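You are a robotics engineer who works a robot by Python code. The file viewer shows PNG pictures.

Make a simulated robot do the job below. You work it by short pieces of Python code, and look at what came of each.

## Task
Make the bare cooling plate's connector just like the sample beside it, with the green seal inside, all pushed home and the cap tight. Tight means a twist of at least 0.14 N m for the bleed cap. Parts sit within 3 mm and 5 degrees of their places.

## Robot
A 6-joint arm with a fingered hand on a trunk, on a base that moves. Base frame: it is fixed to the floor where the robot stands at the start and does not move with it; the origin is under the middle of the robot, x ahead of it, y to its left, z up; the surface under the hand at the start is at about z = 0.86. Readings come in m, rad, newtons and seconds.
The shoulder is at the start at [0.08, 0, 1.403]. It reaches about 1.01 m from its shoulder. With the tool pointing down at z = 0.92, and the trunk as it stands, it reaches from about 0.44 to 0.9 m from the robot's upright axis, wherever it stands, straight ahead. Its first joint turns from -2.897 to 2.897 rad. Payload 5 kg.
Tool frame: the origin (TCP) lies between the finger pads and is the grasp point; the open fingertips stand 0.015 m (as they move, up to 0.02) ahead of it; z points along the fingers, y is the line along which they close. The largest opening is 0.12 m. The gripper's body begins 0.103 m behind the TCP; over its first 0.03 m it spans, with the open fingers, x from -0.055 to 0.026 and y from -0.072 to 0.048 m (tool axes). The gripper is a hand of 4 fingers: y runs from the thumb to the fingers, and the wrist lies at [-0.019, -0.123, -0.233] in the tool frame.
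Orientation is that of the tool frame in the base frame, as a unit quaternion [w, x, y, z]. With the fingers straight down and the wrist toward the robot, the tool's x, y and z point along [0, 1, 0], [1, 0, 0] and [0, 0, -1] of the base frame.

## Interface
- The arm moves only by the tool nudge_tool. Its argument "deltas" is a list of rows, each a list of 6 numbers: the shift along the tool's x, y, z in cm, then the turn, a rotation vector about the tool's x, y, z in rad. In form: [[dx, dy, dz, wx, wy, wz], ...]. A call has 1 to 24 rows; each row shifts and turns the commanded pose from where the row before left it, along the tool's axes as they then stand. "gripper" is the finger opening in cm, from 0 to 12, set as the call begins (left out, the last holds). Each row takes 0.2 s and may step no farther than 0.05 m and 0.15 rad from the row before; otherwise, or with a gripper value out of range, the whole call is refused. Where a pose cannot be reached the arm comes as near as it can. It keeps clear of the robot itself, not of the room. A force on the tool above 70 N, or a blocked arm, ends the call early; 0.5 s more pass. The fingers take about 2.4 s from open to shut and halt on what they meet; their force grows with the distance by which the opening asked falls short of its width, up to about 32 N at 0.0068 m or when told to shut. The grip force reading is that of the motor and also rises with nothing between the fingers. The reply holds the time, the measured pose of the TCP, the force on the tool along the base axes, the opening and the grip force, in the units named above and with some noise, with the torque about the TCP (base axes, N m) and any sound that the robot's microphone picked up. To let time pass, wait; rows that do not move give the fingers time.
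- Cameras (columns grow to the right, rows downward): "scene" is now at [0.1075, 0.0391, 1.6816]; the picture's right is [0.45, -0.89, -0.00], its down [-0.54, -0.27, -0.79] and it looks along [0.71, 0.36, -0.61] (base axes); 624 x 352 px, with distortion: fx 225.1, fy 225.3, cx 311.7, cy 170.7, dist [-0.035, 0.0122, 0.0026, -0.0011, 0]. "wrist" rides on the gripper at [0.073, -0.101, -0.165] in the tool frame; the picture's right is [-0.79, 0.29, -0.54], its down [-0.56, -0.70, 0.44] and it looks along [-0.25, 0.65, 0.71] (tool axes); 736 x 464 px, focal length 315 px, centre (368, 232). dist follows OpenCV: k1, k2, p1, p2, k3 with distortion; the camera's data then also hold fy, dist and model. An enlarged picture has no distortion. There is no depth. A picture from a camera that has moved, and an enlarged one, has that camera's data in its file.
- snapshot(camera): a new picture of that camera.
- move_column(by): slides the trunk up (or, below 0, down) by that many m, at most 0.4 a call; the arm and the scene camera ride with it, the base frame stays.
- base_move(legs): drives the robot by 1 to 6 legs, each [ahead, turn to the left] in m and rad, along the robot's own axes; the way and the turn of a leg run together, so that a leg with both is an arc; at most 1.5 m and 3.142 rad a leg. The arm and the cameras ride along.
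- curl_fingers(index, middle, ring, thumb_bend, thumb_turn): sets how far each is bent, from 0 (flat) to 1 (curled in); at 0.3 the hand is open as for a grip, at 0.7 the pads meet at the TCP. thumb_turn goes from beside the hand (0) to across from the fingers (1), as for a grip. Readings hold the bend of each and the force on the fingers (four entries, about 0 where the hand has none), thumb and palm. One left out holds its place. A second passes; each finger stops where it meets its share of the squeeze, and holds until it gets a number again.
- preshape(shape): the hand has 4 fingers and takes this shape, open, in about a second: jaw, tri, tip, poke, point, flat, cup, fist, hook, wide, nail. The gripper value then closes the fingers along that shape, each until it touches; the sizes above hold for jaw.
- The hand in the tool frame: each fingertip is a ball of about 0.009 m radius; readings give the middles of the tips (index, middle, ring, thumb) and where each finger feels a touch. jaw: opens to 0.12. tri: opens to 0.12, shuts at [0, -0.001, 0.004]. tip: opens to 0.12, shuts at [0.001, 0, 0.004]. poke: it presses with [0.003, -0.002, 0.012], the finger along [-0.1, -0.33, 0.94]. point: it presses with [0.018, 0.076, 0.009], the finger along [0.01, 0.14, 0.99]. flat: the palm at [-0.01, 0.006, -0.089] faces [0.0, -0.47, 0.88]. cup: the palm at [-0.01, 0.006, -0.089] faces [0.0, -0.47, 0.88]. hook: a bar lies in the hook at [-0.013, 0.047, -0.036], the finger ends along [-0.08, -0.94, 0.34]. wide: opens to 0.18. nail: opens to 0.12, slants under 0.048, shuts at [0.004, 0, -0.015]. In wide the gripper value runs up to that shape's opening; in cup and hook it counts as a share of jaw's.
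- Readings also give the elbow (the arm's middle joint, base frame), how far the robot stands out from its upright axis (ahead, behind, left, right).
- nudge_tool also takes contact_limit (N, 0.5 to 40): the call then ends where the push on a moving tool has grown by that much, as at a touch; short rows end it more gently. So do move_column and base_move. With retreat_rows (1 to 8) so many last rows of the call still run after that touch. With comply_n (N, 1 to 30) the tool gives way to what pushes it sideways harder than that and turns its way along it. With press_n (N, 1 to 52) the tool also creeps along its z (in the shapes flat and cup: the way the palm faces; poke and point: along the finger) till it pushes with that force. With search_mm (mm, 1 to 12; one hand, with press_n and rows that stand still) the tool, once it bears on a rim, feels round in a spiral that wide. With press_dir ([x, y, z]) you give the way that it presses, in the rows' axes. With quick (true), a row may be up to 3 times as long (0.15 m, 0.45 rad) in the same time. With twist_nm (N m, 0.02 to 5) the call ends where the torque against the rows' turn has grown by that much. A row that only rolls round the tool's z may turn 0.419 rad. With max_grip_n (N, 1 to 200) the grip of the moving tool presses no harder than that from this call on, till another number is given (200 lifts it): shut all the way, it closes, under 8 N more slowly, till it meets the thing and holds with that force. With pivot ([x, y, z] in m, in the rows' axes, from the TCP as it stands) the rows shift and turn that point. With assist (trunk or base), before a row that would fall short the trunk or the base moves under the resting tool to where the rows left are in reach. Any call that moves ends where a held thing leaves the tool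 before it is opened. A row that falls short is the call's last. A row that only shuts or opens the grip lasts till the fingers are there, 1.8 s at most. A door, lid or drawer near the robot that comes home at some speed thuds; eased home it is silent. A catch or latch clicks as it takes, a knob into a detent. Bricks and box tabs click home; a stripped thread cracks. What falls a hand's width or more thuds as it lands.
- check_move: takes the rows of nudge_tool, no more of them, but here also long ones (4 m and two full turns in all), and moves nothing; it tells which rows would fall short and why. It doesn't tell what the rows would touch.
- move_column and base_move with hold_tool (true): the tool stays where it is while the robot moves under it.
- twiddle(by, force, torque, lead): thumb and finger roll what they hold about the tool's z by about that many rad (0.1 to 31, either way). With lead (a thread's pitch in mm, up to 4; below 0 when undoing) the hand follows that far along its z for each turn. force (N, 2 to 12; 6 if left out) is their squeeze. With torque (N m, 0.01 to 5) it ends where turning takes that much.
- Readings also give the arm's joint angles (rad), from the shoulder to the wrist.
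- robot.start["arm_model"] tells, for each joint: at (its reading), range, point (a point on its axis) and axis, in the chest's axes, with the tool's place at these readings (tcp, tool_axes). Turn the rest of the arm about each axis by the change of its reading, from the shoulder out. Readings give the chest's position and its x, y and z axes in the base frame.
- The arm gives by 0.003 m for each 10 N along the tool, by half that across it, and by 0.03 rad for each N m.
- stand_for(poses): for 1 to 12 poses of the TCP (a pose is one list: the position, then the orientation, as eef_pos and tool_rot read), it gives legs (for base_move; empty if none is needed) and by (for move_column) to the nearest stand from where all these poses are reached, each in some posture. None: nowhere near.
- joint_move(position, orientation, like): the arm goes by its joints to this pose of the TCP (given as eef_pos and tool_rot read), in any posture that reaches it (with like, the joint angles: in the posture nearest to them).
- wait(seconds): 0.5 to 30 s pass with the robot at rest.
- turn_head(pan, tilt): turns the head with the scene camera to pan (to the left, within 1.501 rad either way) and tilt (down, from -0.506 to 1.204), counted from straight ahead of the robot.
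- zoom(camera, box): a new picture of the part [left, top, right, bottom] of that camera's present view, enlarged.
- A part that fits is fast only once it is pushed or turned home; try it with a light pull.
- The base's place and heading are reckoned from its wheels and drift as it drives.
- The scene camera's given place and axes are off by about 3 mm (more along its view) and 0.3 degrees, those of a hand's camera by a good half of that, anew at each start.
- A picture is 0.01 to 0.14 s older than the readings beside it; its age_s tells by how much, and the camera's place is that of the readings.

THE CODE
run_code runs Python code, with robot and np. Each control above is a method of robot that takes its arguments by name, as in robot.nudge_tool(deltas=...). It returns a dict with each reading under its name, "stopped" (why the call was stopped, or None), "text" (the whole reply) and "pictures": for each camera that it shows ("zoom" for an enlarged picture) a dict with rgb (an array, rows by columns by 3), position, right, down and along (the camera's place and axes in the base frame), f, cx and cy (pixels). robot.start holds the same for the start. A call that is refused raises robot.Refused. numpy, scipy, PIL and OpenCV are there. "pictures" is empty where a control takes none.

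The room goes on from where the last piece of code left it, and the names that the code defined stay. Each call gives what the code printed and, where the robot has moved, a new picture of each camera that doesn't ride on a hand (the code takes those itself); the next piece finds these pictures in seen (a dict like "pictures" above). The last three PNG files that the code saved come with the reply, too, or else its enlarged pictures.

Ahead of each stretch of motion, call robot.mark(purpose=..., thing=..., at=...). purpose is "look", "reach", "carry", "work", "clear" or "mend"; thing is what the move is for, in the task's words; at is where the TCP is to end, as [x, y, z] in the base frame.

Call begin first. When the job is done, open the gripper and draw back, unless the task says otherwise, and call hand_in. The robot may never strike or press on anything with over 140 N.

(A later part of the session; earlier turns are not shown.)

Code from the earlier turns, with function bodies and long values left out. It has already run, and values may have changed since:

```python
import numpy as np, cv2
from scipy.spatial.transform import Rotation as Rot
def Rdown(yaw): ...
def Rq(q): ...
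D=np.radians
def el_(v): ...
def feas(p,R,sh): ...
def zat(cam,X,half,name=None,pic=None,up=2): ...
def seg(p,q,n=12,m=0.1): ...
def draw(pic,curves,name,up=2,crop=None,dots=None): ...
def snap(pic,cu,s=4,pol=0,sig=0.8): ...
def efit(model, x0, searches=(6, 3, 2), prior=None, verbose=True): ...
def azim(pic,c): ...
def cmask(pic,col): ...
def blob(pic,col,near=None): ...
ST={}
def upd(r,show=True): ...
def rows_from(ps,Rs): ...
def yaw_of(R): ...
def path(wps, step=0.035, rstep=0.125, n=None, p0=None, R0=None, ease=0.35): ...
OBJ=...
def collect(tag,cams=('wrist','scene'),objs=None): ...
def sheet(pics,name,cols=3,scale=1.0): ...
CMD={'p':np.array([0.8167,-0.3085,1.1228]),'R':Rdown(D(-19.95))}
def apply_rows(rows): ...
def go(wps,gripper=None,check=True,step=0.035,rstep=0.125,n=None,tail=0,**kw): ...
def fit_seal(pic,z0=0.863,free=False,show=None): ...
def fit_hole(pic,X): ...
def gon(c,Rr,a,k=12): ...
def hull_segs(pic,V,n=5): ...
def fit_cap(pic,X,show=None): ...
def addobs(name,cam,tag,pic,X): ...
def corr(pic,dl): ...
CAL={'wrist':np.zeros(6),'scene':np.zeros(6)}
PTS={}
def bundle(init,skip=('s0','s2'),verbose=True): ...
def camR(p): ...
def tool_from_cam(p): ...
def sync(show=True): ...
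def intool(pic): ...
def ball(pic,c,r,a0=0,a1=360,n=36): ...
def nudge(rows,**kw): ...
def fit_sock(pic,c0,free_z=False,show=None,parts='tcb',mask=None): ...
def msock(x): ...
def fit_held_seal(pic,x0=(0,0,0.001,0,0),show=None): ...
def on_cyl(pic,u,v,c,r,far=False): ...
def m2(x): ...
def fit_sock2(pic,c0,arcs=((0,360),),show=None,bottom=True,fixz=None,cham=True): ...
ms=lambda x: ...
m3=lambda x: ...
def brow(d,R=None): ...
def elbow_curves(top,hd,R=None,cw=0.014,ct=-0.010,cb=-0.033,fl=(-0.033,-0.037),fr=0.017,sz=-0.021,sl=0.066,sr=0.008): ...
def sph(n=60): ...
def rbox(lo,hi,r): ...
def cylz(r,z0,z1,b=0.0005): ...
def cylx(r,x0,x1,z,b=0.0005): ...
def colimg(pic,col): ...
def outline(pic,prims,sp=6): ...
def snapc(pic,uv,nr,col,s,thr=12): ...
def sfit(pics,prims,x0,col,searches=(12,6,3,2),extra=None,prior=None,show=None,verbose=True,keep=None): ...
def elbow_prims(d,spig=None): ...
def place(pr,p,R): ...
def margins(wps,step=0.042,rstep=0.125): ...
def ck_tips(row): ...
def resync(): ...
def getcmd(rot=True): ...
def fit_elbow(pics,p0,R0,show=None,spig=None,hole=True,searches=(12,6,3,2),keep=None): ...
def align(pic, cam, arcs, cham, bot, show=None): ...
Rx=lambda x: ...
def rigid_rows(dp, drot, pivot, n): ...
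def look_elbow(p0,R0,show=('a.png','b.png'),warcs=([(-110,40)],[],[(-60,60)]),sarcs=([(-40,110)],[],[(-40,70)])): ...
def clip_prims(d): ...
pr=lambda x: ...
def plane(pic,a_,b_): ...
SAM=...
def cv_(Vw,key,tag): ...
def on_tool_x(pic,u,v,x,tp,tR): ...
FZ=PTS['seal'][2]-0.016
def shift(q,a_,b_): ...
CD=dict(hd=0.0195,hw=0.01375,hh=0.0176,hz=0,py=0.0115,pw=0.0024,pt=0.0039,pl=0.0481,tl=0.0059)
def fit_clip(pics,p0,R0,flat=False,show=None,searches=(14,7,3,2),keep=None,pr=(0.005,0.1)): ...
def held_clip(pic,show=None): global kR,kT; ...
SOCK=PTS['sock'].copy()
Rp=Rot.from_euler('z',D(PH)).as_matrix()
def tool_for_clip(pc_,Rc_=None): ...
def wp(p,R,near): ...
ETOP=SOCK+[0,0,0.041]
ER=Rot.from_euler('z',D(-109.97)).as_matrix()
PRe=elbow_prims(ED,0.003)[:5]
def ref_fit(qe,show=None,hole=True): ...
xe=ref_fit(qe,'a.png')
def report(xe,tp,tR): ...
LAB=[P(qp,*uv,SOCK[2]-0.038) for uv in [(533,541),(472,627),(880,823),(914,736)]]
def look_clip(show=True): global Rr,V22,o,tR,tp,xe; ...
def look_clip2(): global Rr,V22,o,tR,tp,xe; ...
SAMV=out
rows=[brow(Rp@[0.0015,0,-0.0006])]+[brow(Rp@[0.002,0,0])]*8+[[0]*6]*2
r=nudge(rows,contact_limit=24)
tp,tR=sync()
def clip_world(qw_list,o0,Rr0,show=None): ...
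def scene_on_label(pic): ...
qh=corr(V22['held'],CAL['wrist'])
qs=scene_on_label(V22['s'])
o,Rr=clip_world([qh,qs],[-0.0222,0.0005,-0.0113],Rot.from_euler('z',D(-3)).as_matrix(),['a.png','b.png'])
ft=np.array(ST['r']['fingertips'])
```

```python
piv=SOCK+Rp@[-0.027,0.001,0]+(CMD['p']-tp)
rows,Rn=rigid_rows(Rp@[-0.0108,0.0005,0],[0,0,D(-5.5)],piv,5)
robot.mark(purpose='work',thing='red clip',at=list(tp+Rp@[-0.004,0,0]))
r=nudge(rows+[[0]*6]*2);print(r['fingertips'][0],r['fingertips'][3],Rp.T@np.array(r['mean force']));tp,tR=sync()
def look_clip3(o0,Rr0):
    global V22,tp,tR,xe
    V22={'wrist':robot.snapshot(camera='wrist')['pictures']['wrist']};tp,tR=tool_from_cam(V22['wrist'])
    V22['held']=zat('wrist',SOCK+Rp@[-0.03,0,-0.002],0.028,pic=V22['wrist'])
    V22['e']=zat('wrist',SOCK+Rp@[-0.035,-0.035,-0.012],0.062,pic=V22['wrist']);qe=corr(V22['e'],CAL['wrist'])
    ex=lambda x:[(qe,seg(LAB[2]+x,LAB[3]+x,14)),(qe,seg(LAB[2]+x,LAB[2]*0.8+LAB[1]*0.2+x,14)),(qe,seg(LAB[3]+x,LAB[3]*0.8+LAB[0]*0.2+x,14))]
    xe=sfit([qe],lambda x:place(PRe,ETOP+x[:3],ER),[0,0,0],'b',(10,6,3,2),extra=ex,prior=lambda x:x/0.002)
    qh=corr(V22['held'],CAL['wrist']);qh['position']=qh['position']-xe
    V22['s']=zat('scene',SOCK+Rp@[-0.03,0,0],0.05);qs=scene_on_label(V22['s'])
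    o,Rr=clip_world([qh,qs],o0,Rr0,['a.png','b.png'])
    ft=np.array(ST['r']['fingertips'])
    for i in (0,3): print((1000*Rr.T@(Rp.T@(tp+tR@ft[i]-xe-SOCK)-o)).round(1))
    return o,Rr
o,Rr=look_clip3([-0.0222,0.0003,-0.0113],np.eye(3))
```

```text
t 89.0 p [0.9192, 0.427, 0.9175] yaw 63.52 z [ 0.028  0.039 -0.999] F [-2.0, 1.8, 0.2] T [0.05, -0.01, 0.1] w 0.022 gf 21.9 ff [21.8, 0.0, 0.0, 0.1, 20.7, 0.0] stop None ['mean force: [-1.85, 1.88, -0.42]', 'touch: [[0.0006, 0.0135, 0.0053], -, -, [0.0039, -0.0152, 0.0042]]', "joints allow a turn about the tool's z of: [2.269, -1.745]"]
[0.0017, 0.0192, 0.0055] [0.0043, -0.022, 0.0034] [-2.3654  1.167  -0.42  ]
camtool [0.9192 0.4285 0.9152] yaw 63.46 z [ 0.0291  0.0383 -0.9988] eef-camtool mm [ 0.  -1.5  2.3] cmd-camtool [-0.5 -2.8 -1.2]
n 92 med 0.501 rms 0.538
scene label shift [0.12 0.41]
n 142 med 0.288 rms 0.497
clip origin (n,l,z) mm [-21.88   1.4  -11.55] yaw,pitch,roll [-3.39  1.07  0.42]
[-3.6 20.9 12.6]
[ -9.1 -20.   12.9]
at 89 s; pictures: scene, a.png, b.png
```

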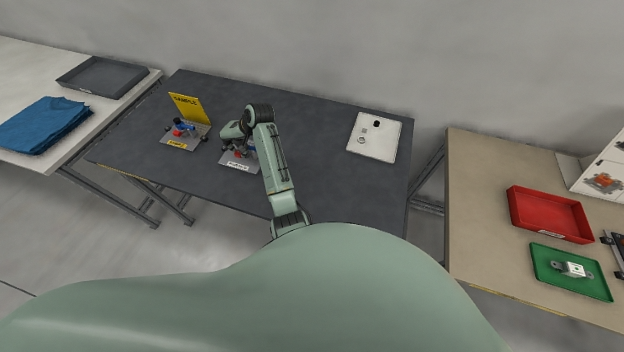

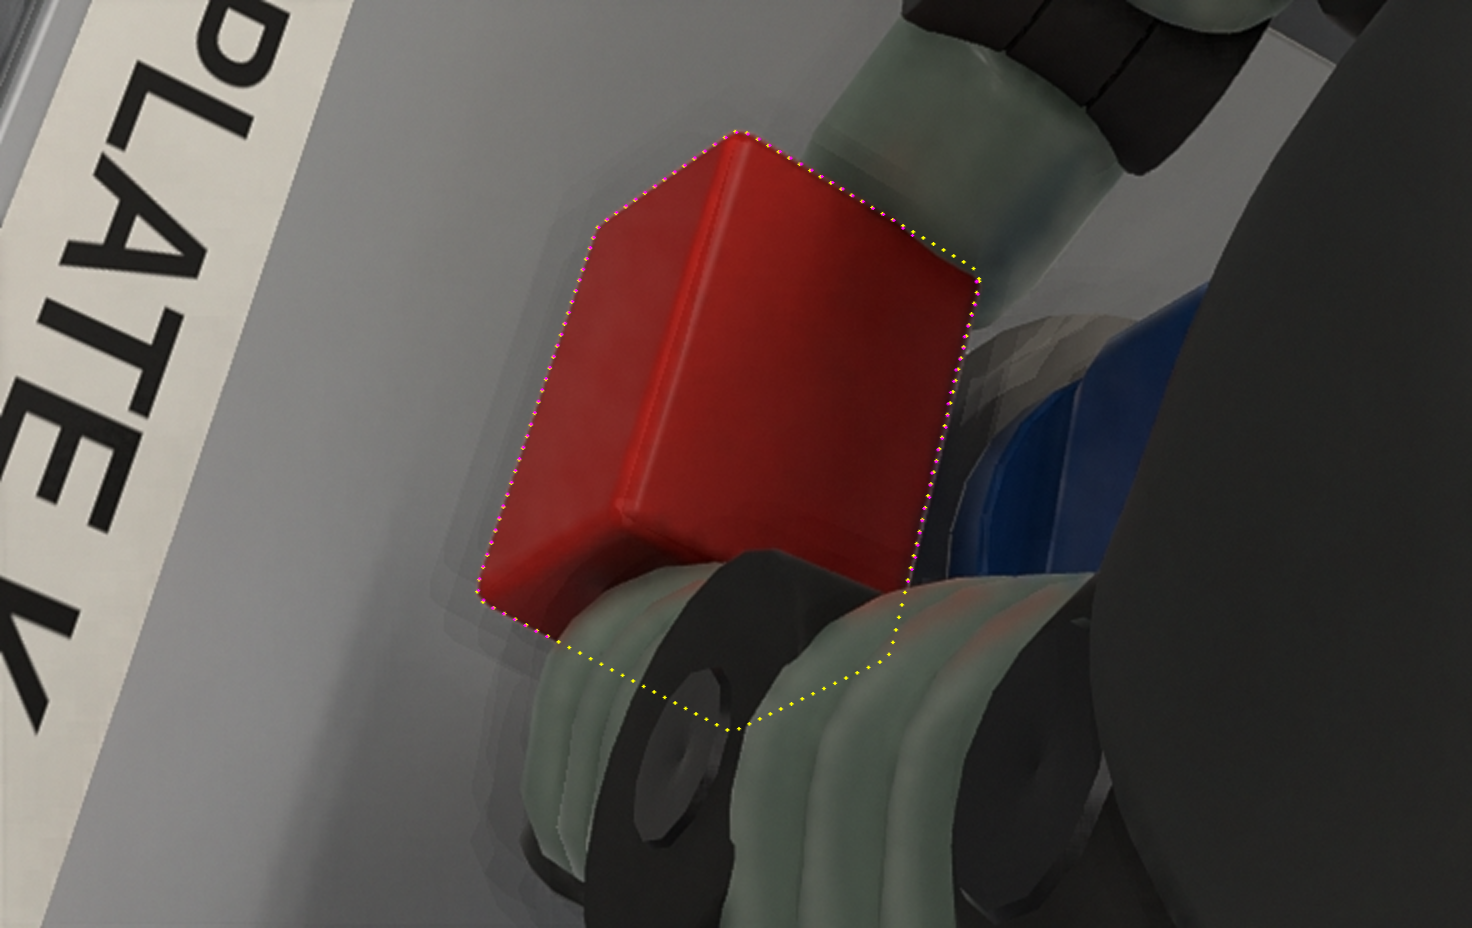

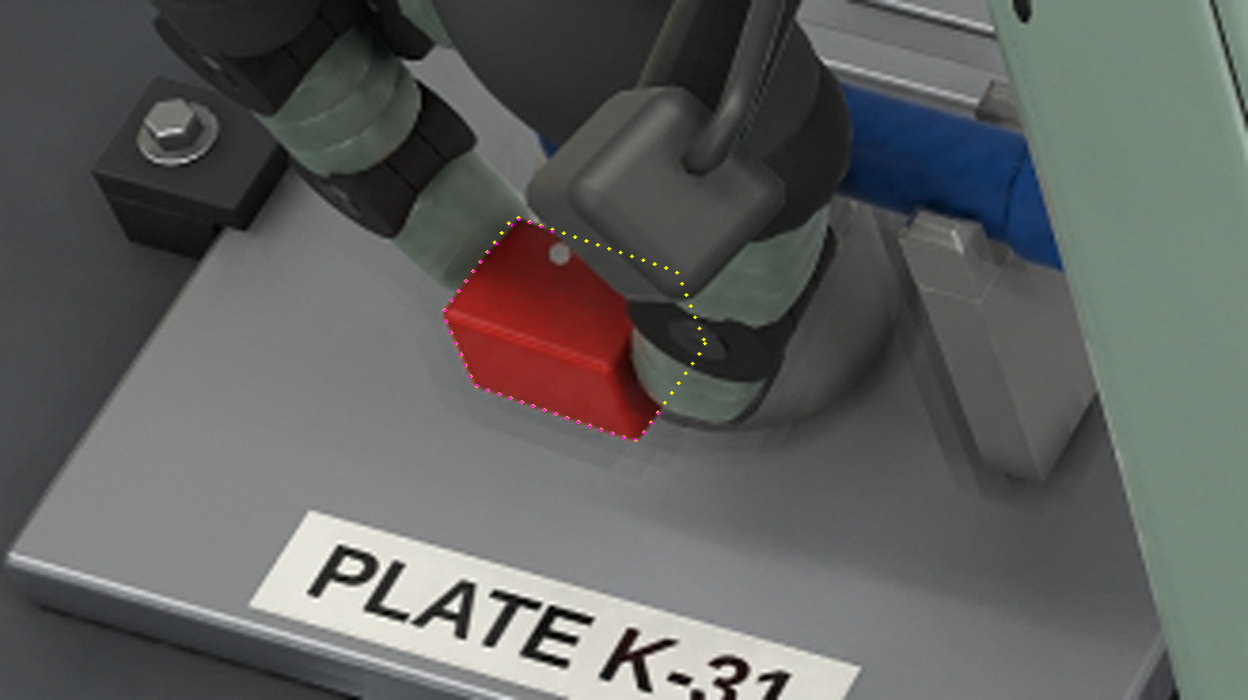

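```python
piv=SOCK+(CMD['p']-tp)*[1,1,0]
rows,Rn=rigid_rows(Rp@[0,0.0008,0],[0,0,D(4.0)],piv,3)
robot.mark(purpose='work',thing='red clip',at=list(tp+Rp@[0,-0.001,0]))
r=nudge(rows+[[0]*6]*3,gripper=0,max_grip_n=9);print(r['fingertips'][0],r['fingertips'][3],Rp.T@np.array(r['mean force']));tp,tR=sync()
o,Rr=look_clip3([-0.0222,0.0003,-0.0113],np.eye(3))
```

```text
t 90.4 p [0.9185, 0.4262, 0.9153] yaw 66.92 z [ 0.027  0.041 -0.999] F [-0.4, 1.1, 1.0] T [0.03, -0.02, 0.05] w 0.0215 gf 9.2 ff [9.0, 0.0, 0.0, 0.0, 7.6, 0.0] stop None ['mean force: [-0.41, 1.53, 0.36]', 'touch: [[0.0006, 0.014, 0.0048], -, -, [0.0046, -0.0149, 0.0037]]', "joints allow a turn about the tool's z of: [2.269, -1.571]"]
[0.0011, 0.0199, 0.0043] [0.0045, -0.0216, 0.0041] [-0.8904  1.3101  0.36  ]
camtool [0.9187 0.4282 0.9159] yaw 66.96 z [ 0.0287  0.0418 -0.9987] eef-camtool mm [-0.2 -2.  -0.6] cmd-camtool [-0.5 -3.3 -2. ]
n 95 med 0.481 rms 0.524
scene label shift [-0.12  0.34]
n 156 med 0.219 rms 0.409
clip origin (n,l,z) mm [-22.03   0.25 -11.95] yaw,pitch,roll [-1.85  0.74 -0.14]
[-3.2 21.5 14.1]
[ -8.  -19.8  12.1]
at 90 s; pictures: scene, a.png, b.png
```

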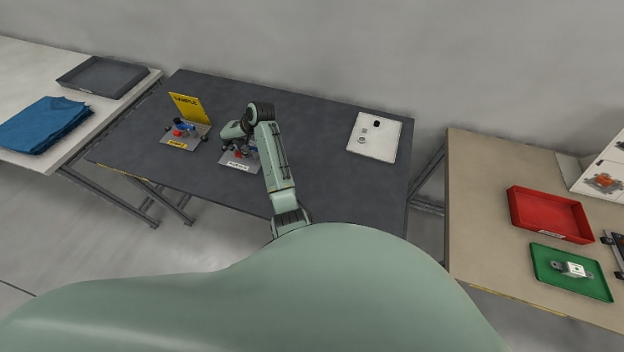

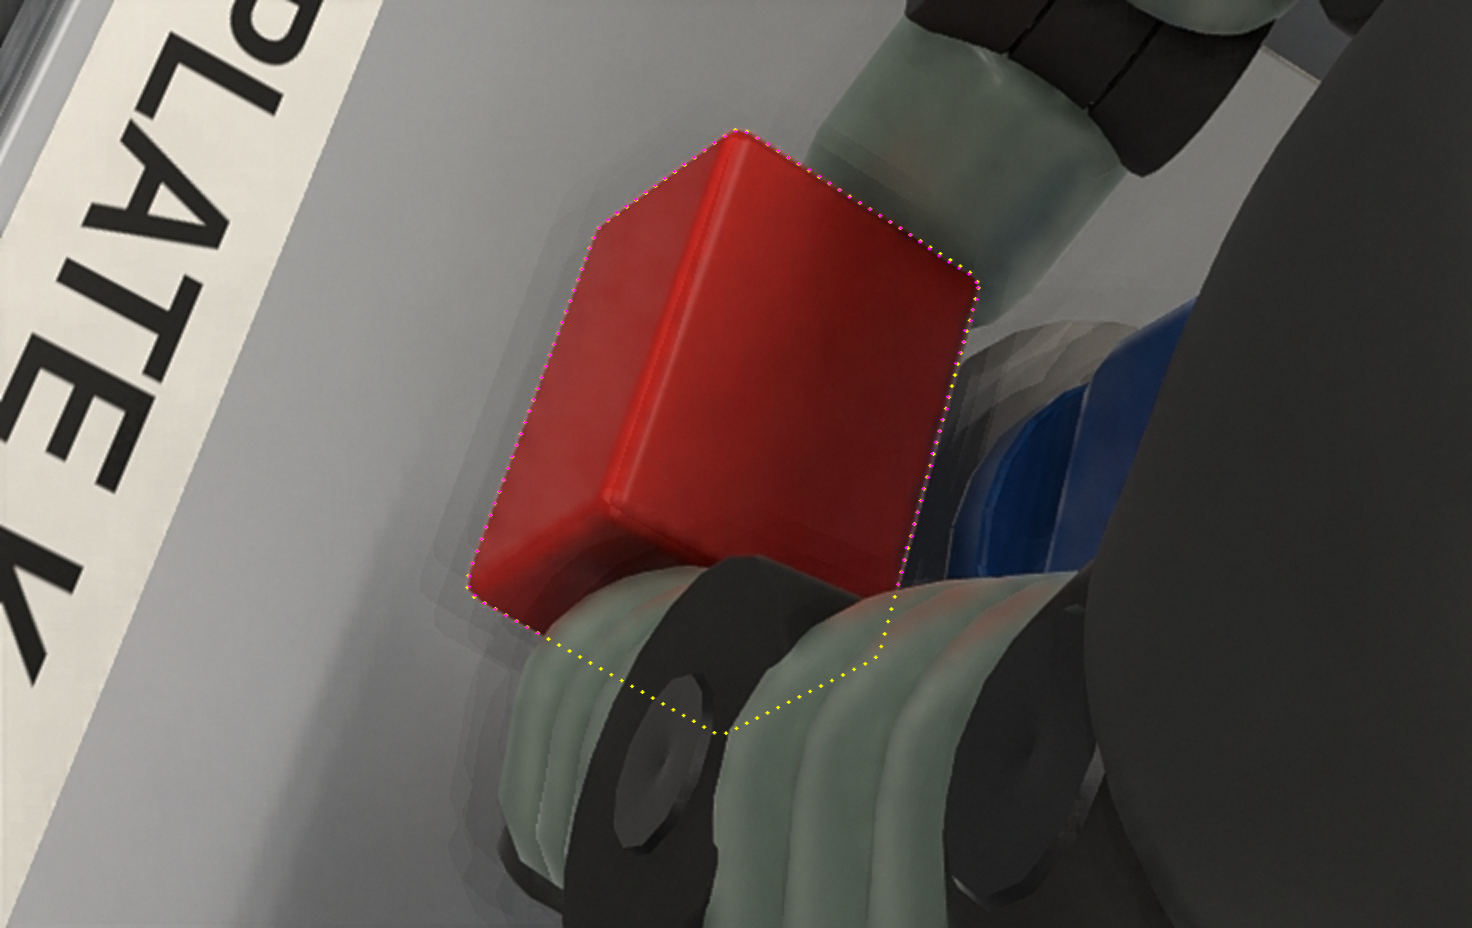

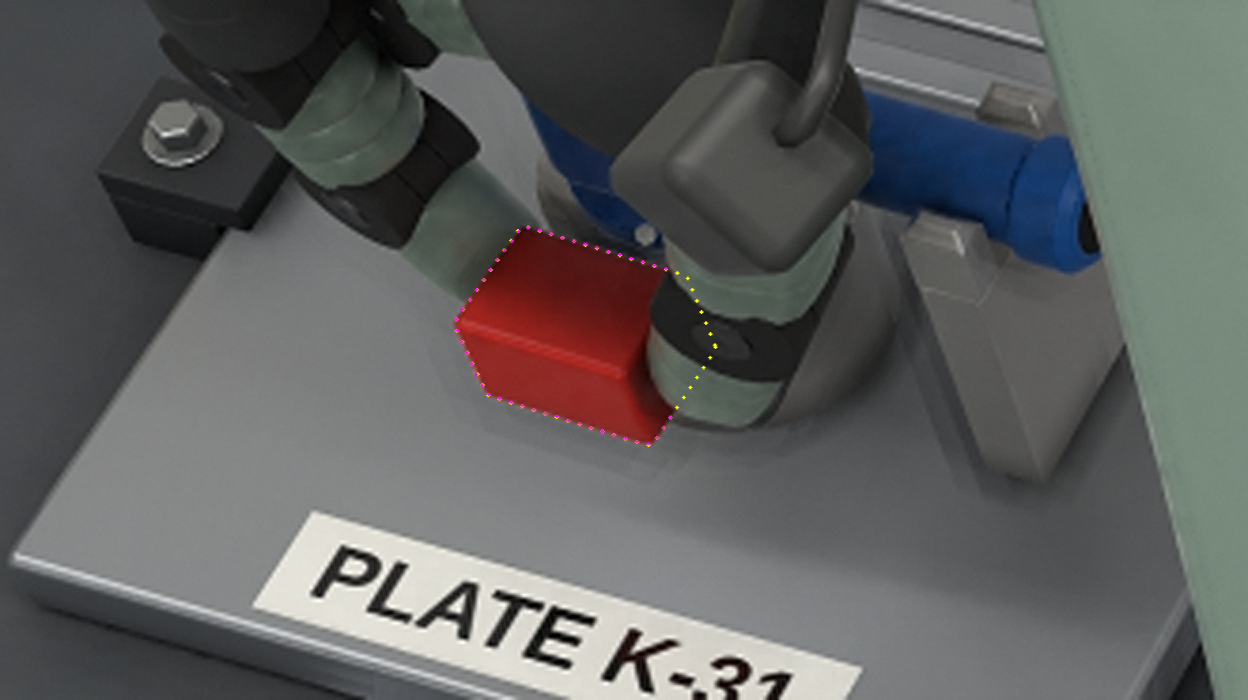

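```python
getcmd()
robot.mark(purpose='clear',thing='red clip',at=list(CMD['p']+Rp@[-0.018,0,0.045]))
p=CMD['p'].copy();Wc=wp(p,CMD['R'],67)
capyaw=-26.4-1.0;ctilt=-0.04*Rdown(D(capyaw))[:,0]
pre=PTS['cap']+Rdown(D(capyaw))@[-0.004,-0.008,0];pre[2]=0.915
wps=[(p+Rp@[-0.006,0,0.016],Wc[1],Wc[2]),(p+Rp@[-0.018,-0.01,0.06],Wc[1]-3,Wc[2]*0.8),([0.96,0.2,0.985],28),([1.055,-0.08,0.955],-15,ctilt*0.7),(pre,capyaw,ctilt)]
o_=margins(wps,0.044,0.125);assert np.nanmax(o_[:,5])<1.95
rows=[[0]*6]*2+path(wps,0.044,0.125,None,CMD['p'],CMD['R']);print(len(rows));assert len(rows)<=24
ck=robot.check_move(deltas=rows)['text'];assert ck.startswith('every'),ck
robot.mark(purpose='reach',thing='black bleed cap',at=list(pre))
r=nudge(rows,gripper=3.9);print(r['fingertips']);tp,tR=sync()
OBJ['cap']=(list(PTS['cap']),0.03);OBJ['sock']=(list(SOCK+Rp@[-0.012,-0.008,0.008]),0.05)
V23=collect('v23',objs=['cap','sock'])
qs=align(V23['scene','sock'],'scene',[(10,70)],[],[(-10,70)])
sheet([V23['wrist','cap'],V23['scene','sock']],'c.png',2,1.25)
o,Rr=clip_world([qs],o,Rr,['a.png'])
```

```text
true cmd [0.9187 0.4253 0.9146] yaw 67.11 z [ 0.0249  0.0379 -0.999 ] was off mm [-0.5 -0.4 -0.7]
20 rows; max d 0.686 max bend 1.75 min elbow z 1.013
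22
t 97.1 p [1.0904, -0.1497, 0.915] yaw -27.58 z [ 0.034 -0.017 -0.999] F [-0.7, -0.2, -0.6] T [-0.04, 0.03, 0.0] w 0.0363 gf 0.0 ff [0.1, 0.1, 0.0, 0.1, 0.0, 0.0] stop None ["joints allow a turn about the tool's z of: [1.047, -0.873]"]
[[0.0002, 0.0282, 0.0045], [-0.0119, -0.004, -0.0548], [-0.0331, -0.0076, -0.0666], [0.0002, -0.0298, 0.0043]]
camtool [ 1.0912 -0.1487  0.9143] yaw -27.51 z [ 0.0337 -0.0173 -0.9993] eef-camtool mm [-0.8 -1.   0.7] cmd-camtool [-1.2 -0.6  0.7]
n 20 med 0.354 rms 0.503
scene shift mm [-0.27  0.02]
n 63 med 0.118 rms 0.202
clip origin (n,l,z) mm [-22.09  -0.09 -11.78] yaw,pitch,roll [-0.95 -1.43 -0.15]
at 97 s; pictures: scene, c.png, a.png
```

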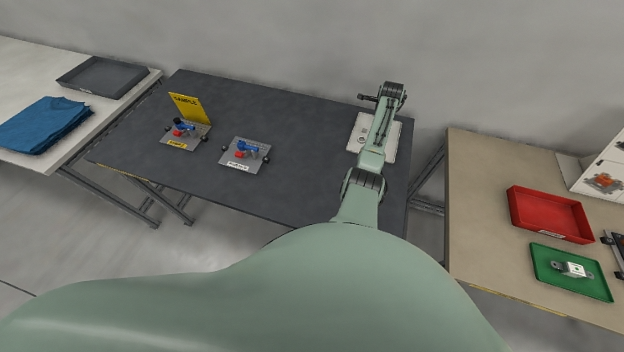

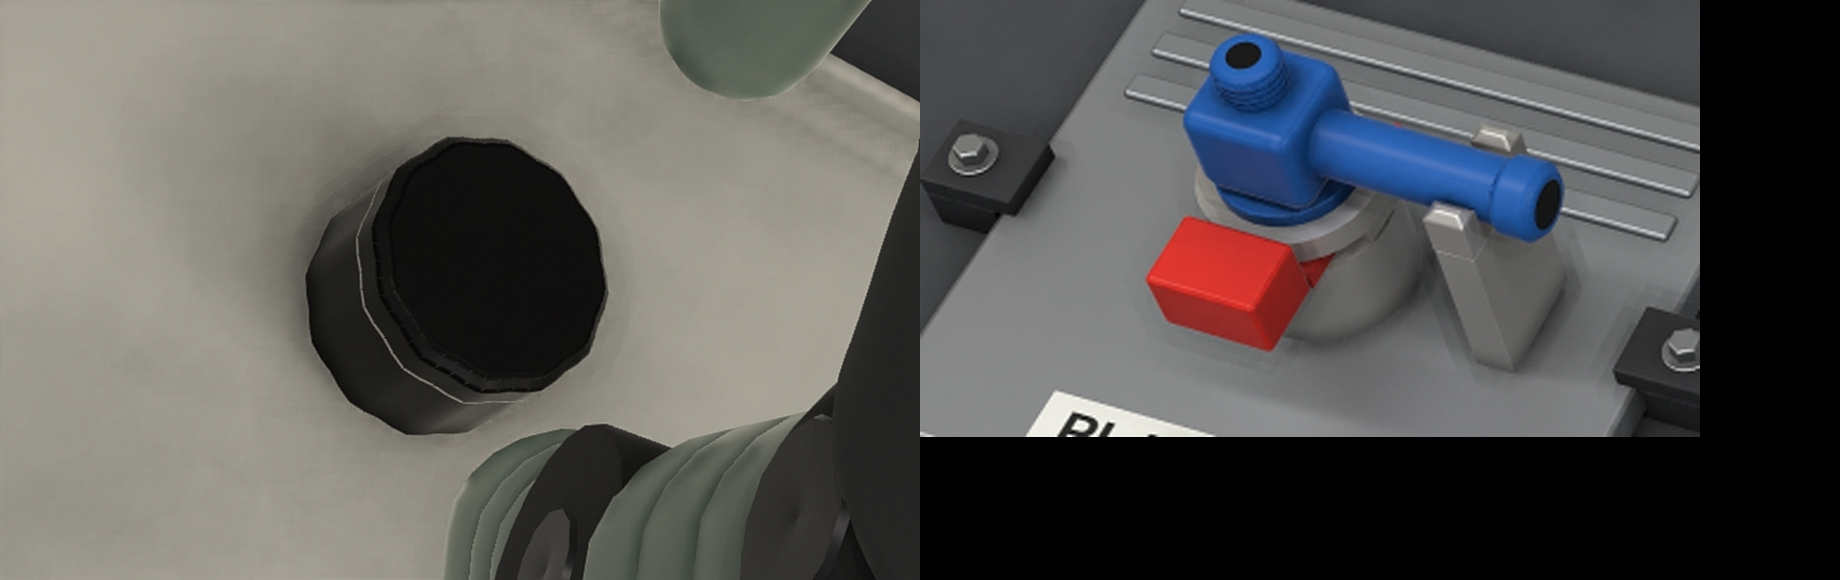

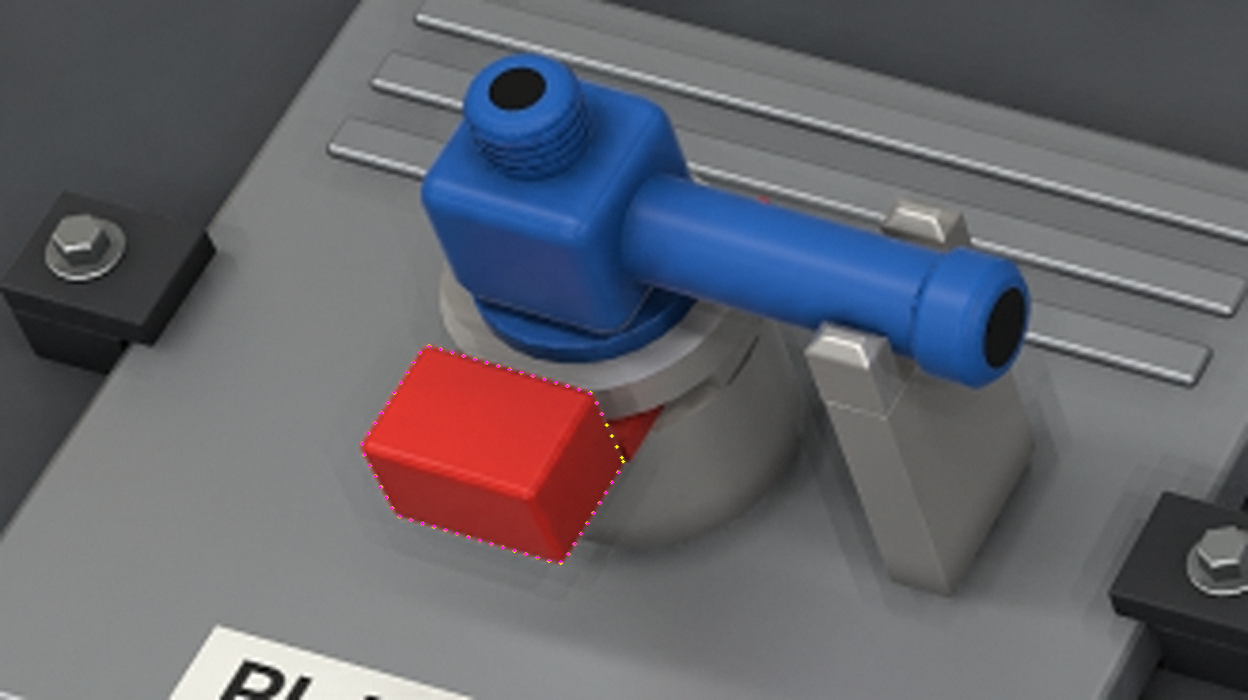

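```python
qc=corr(V23['wrist','cap'],CAL['wrist'])
def cap_prims(): return [np.r_[gon([0,0,0],0.0137,0),gon([0,0,0.0158],0.0137,0)]]
def fit_cap2(pics,p0,R0,flat=True,show=None,keep=None,pr=(0.003,0.05),searches=(12,6,3,2)):
    PR=cap_prims();Rx=lambda x:Rot.from_rotvec(x[3:]).as_matrix()@R0
    w=np.r_[[1/pr[0]]*3,[1/pr[1]]*2,2.0]
    if flat: w[2]=1e5;w[3:5]=1e4
    x0=np.r_[p0,0,0,0]
    x=sfit(pics,lambda x:place(PR,x[:3],Rx(x)),x0,'k',searches,prior=lambda x:(x-x0)*w,show=show,keep=keep)
    return x[:3],Rx(x)
pc0=np.array([PTS['cap'][0],PTS['cap'][1],FZ]);pcap,Rcap=fit_cap2([qc],pc0,Rot.from_euler('z',0.325).as_matrix(),show=['a.png'])
print(pcap,Rot.from_matrix(Rcap).as_euler('ZYX'),'vs',pc0)
getcmd()
capyaw=np.degrees(Rot.from_matrix(Rcap).as_euler('ZYX')[0])-45;print(capyaw)
g=pc0*0.6+pcap*0.4+Rdown(D(capyaw))@[-0.0005,0.001,0];g[2]=0.8803
robot.mark(purpose='reach',thing='black bleed cap',at=list(g))
r=go([(g+[0,0,0.016],capyaw)],n=3)
r=go([(g,capyaw)],n=4,contact_limit=2.5);print(r['fingertips']);tp,tR=sync()
V24=collect('v24',cams=('wrist',),objs=['cap'])
pcap,Rcap=fit_cap2([corr(V24['wrist','cap'],CAL['wrist'])],pcap,Rcap,show=['b.png'])
ft=np.array(r['fingertips']);print('cap in tool',1000*tR.T@(pcap-tp),'tips above floor',[(tp+tR@ft[i])[2]-FZ for i in (0,3)])
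```

```text
n 118 med 0.524 rms 0.658
[ 1.099  -0.1476  0.8638] [ 0.3122 -0.     -0.    ] vs [ 1.0989 -0.1494  0.8638]
true cmd [ 1.0899 -0.1496  0.9149] yaw -27.42 z [ 0.0349 -0.0185 -0.9992] was off mm [0.1 0.3 0.1]
-27.113730663670463
t 98.1 p [1.1006, -0.1496, 0.8951] yaw -27.17 z [ 0.001 -0.002 -1.   ] F [-0.3, 0.6, 0.2] T [-0.02, 0.02, 0.0] w 0.0363 gf 0.0 ff [0.0, 0.0, 0.1, 0.1, 0.0, 0.0] stop None ["joints allow a turn about the tool's z of: [0.873, -0.698]"]
cmd [ 1.0996 -0.1496  0.8963] meas-cmd mm [ 1.   0.  -1.2]
t 99.4 p [1.0992, -0.1487, 0.8794] yaw -27.07 z [ 0.001 -0.002 -1.   ] F [0.1, 0.7, 0.2] T [-0.02, 0.0, 0.0] w 0.0367 gf 0.2 ff [0.1, 0.1, 0.1, 0.1, 0.1, 0.0] stop None ["joints allow a turn about the tool's z of: [0.698, -0.698]"]
cmd [ 1.0996 -0.1496  0.8803] meas-cmd mm [-0.4  0.9 -0.9]
[[0.0002, 0.0282, 0.0045], [-0.0119, -0.004, -0.0548], [-0.0331, -0.0076, -0.0666], [0.0002, -0.0298, 0.0043]]
camtool [ 1.1006 -0.1494  0.8794] yaw -27.17 z [ 0.0014 -0.0022 -1.    ] eef-camtool mm [-1.4  0.7 -0. ] cmd-camtool [-1.  -0.2  0.9]
n 113 med 0.519 rms 0.747
cap in tool [ 0.0821 -2.0593 15.6182] tips above floor [np.float64(0.011182816198320955), np.float64(0.011251398393400835)]
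at 99 s; pictures: scene, a.png, b.png
```

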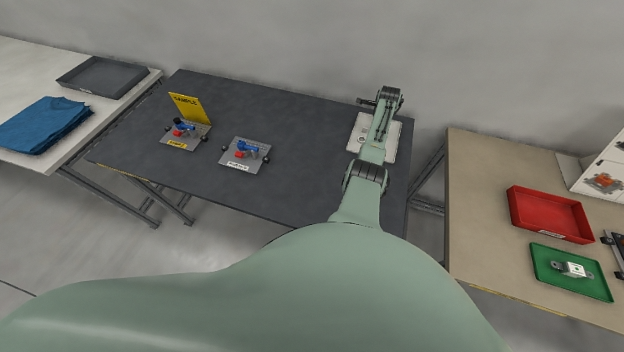

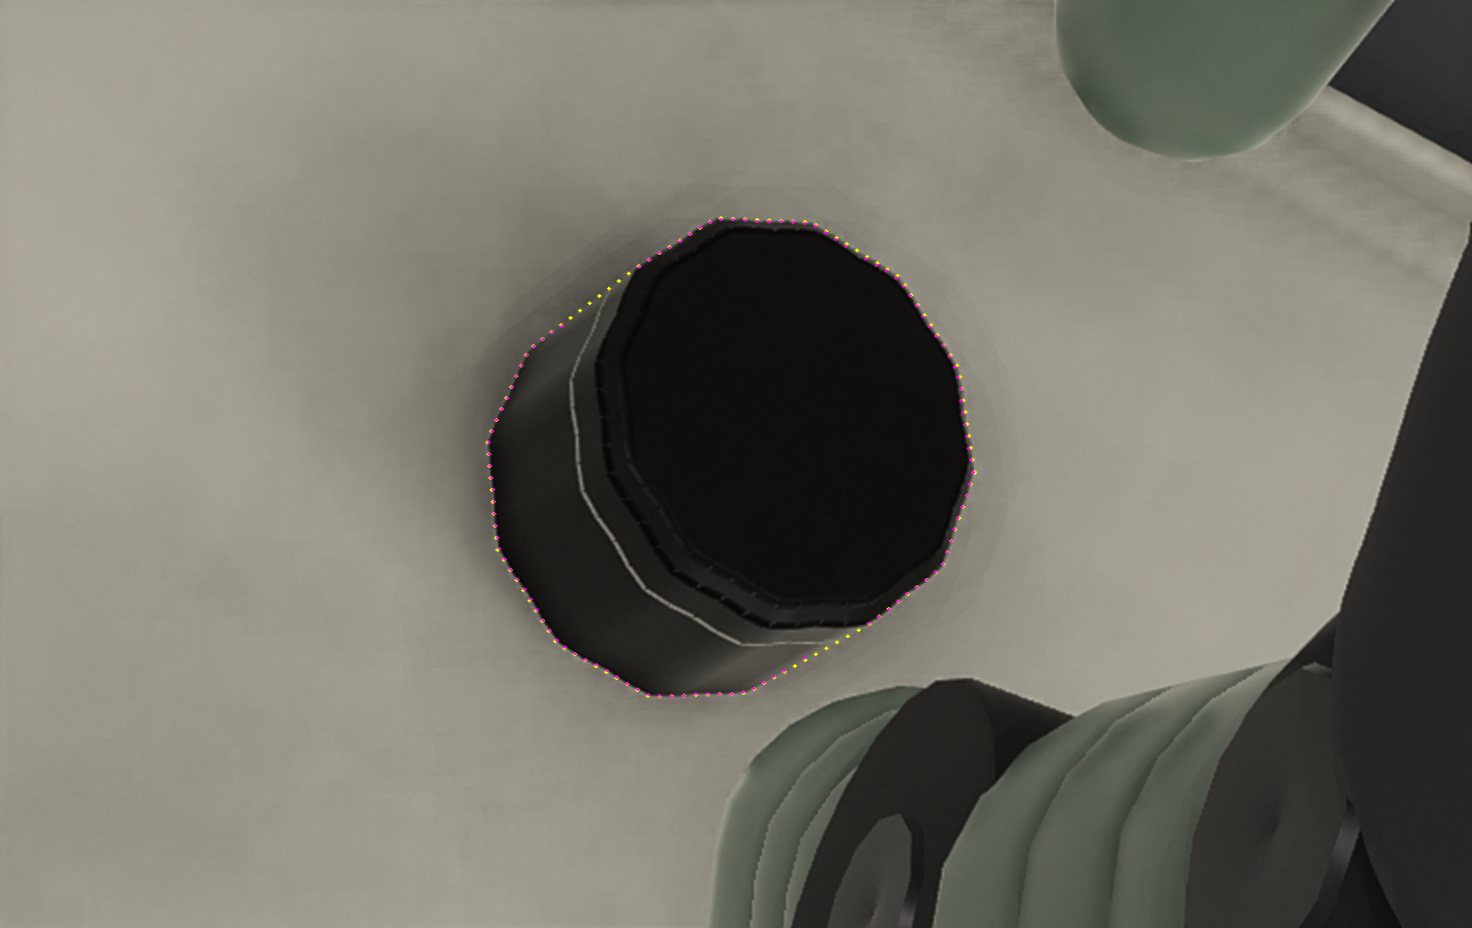

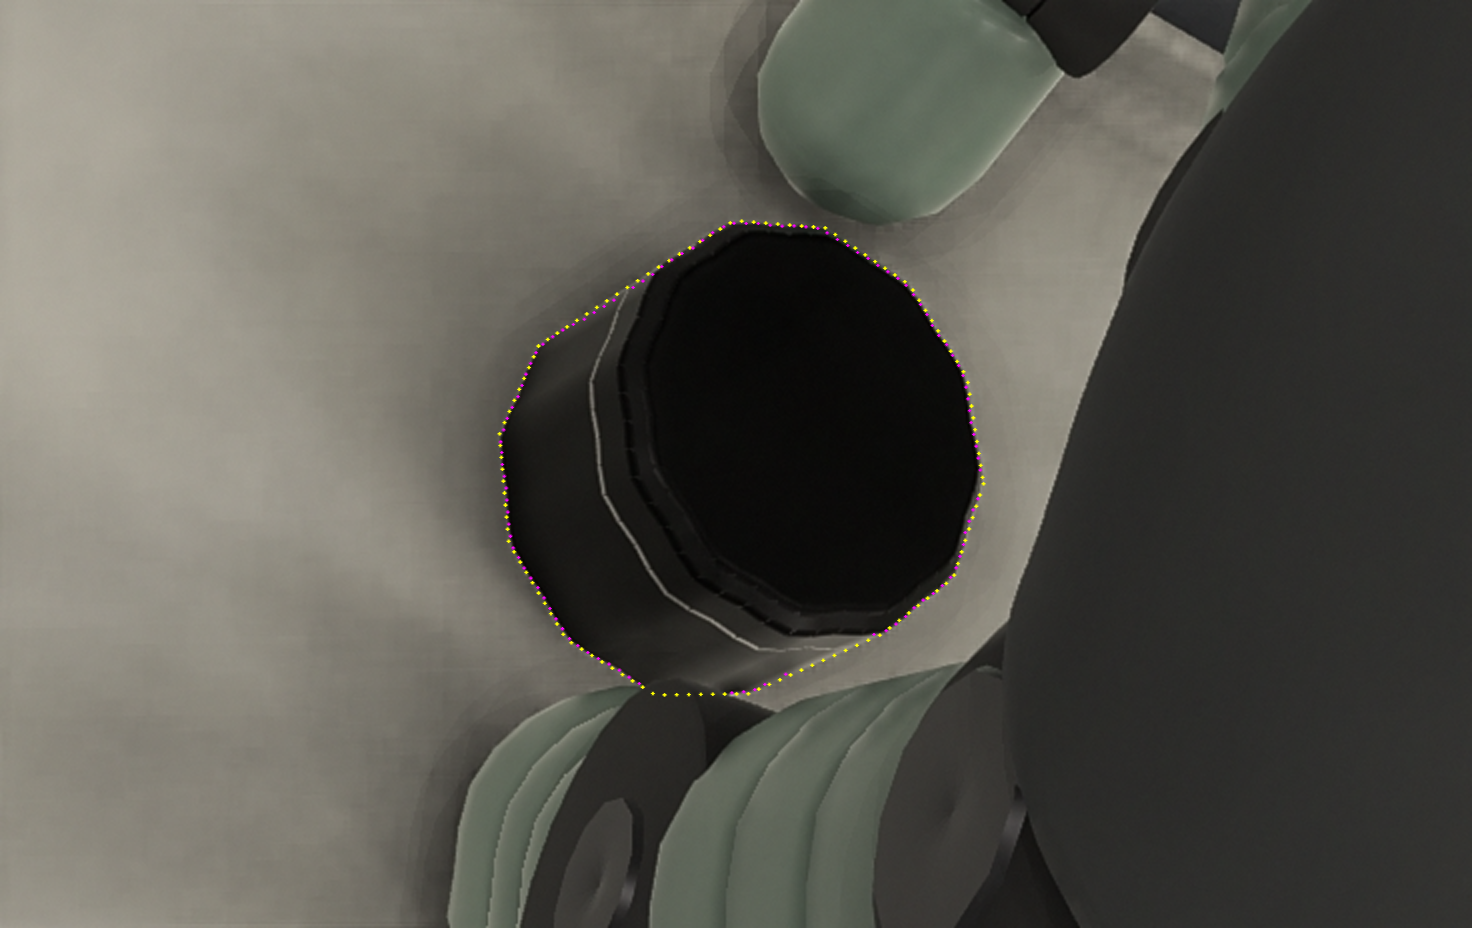

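```python
robot.mark(purpose='reach',thing='black bleed cap',at=list(CMD['p']))
cT=tR.T@(pcap-tp);cR=tR.T@Rcap
r=nudge([[0]*6]*5,gripper=0,max_grip_n=14);print(r['fingertips']);tp,tR=sync()
def held_cap(show=None,keep=None):
    global cT,cR,tp,tR,HC
    w=robot.snapshot(camera='wrist')['pictures']['wrist'];tp,tR=tool_from_cam(w)
    HC=zat('wrist',tp+tR@[0,0,0.008],0.028,pic=w);q=intool(HC)
    cT,cR=fit_cap2([q],cT,cR,False,show=[show] if show else None,keep=keep,pr=(0.0015,0.03))
    print('cap bottom in tool',(1000*cT).round(2),'axis',cR[:,2],'spin %.1f'%np.degrees(np.arctan2(cR[1,0],cR[0,0])))
held_cap('a.png')
```

```text
t 101.6 p [1.0995, -0.1488, 0.8795] yaw -27.07 z [ 0.001 -0.002 -1.   ] F [-0.9, 0.2, -0.1] T [-0.03, 0.01, 0.04] w 0.0185 gf 14.2 ff [13.9, 0.0, 0.0, 0.0, 13.6, 0.0] stop None ['mean force: [0.02, -0.17, 0.32]', 'touch: [[0.002, 0.0138, 0.0036], -, -, [-0.0005, -0.0136, 0.0032]]', "joints allow a turn about the tool's z of: [0.698, -0.698]"]
[[0.002, 0.0187, 0.0048], [-0.011, -0.0032, -0.0687], [-0.0331, -0.0067, -0.0764], [0.0011, -0.0214, 0.0037]]
camtool [ 1.1008 -0.1495  0.8795] yaw -27.17 z [ 0.0015 -0.0022 -1.    ] eef-camtool mm [-1.3  0.7 -0. ] cmd-camtool [-1.2 -0.1  0.8]
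n 85 med 0.332 rms 0.498
cap bottom in tool [-0.78 -1.14 16.57] axis [ 0.003  -0.036  -0.9993] spin 39.6
at 102 s; pictures: scene, a.png
```

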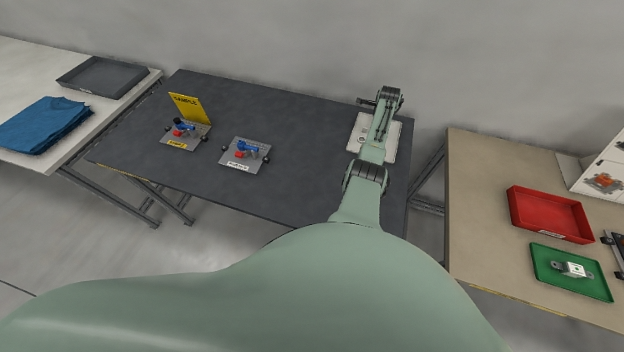

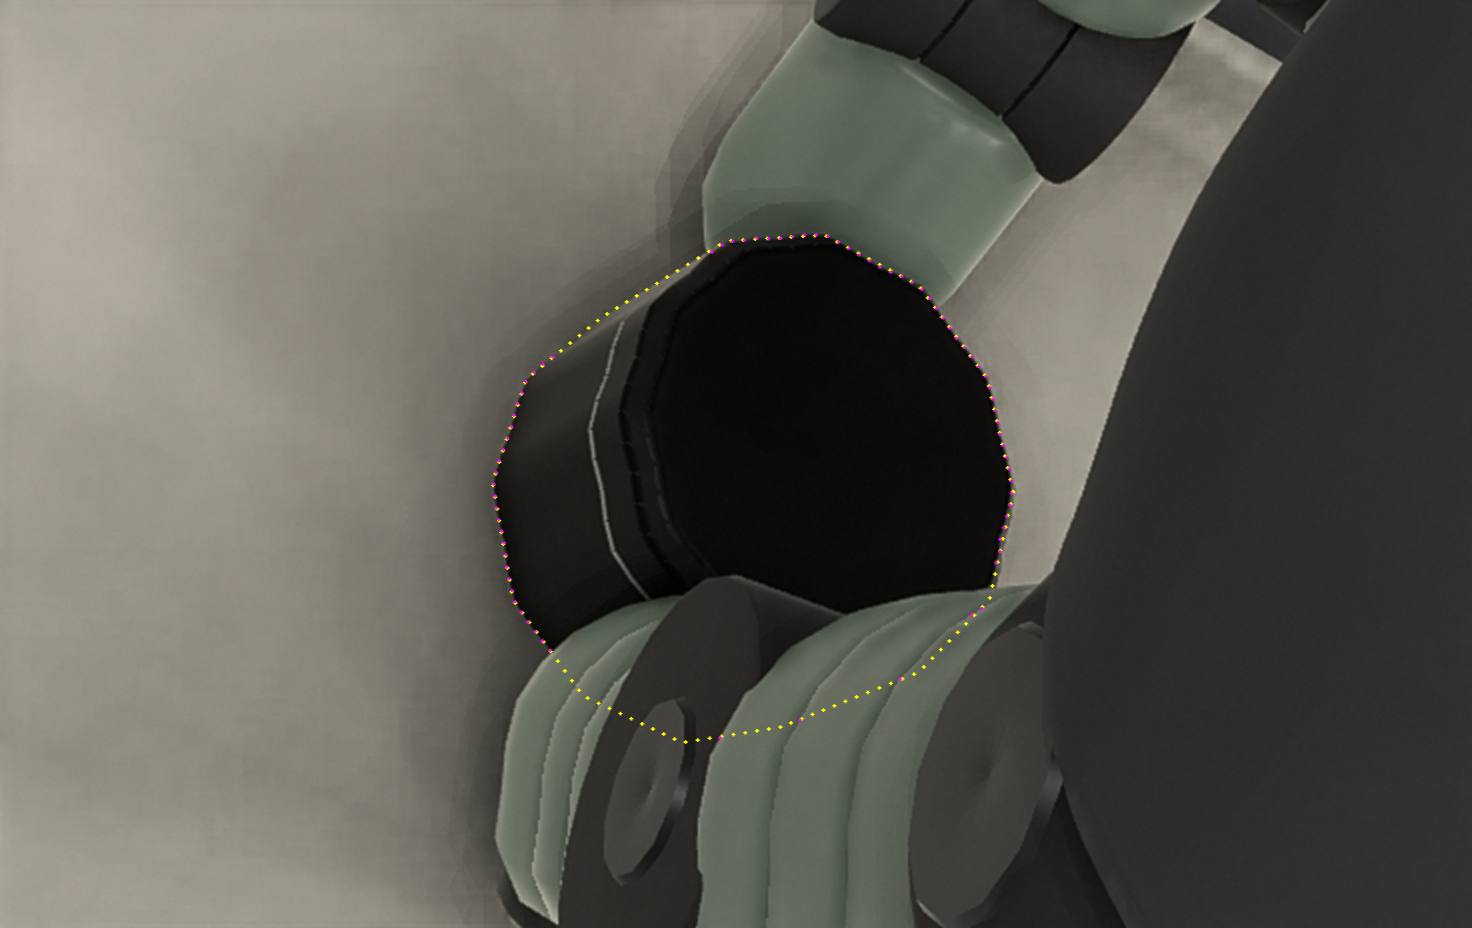

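```python
cp_=np.array(ST['r']['chest position']);sh_=cp_+0.08*np.array(ST['r']['chest axes'][0]);print(sh_)
for y in range(-100,161,20):
    f=feas(SOCK+[0,0,0.052],Rdown(D(y)),sh_);f2=feas(SOCK+[0,0,0.085],Rdown(D(y)),sh_);print(y,'d %.3f bend %.2f (%.2f high) elz %.3f'%(f['d'],f['bend'],f2['bend'],f['elz']))
PRc=lambda x:[np.r_[gon([0,0,0],x[4],x[5]),gon([0,0,x[3]],x[4],x[5])]+SAM+x[:3]]
x=sfit(SAMV,PRc,[0,0,0.031,0.016,0.0137,0.0],'k',(8,4,2),prior=lambda x:[x[0]/0.0005,x[1]/0.0005],show=['a.png','b.png']);print(1000*x[:5],x[5])
```

```text
[0.3627 0.1445 1.3593]
-100 d 0.723 bend 2.17 (2.23 high) elz 1.170
-80 d 0.685 bend 2.11 (2.16 high) elz 1.120
-60 d 0.643 bend 1.99 (2.05 high) elz 1.081
-40 d 0.603 bend 1.86 (1.92 high) elz 1.052
-20 d 0.569 bend 1.74 (1.80 high) elz 1.031
0 d 0.547 bend 1.64 (1.71 high) elz 1.020
20 d 0.541 bend 1.59 (1.67 high) elz 1.017
40 d 0.553 bend 1.60 (1.67 high) elz 1.023
60 d 0.580 bend 1.65 (1.72 high) elz 1.038
80 d 0.617 bend 1.75 (1.81 high) elz 1.062
100 d 0.659 bend 1.86 (1.91 high) elz 1.094
120 d 0.700 bend 1.95 (2.01 high) elz 1.137
140 d 0.735 bend 2.00 (2.07 high) elz 1.195
160 d 0.762 bend nan (nan high) elz nan
n 112 med 0.46 rms 0.637
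[ 0.2335 -0.121  29.7062 16.6613 13.6177] 0.11139686812014614
at 102 s; pictures: a.png, b.png
```

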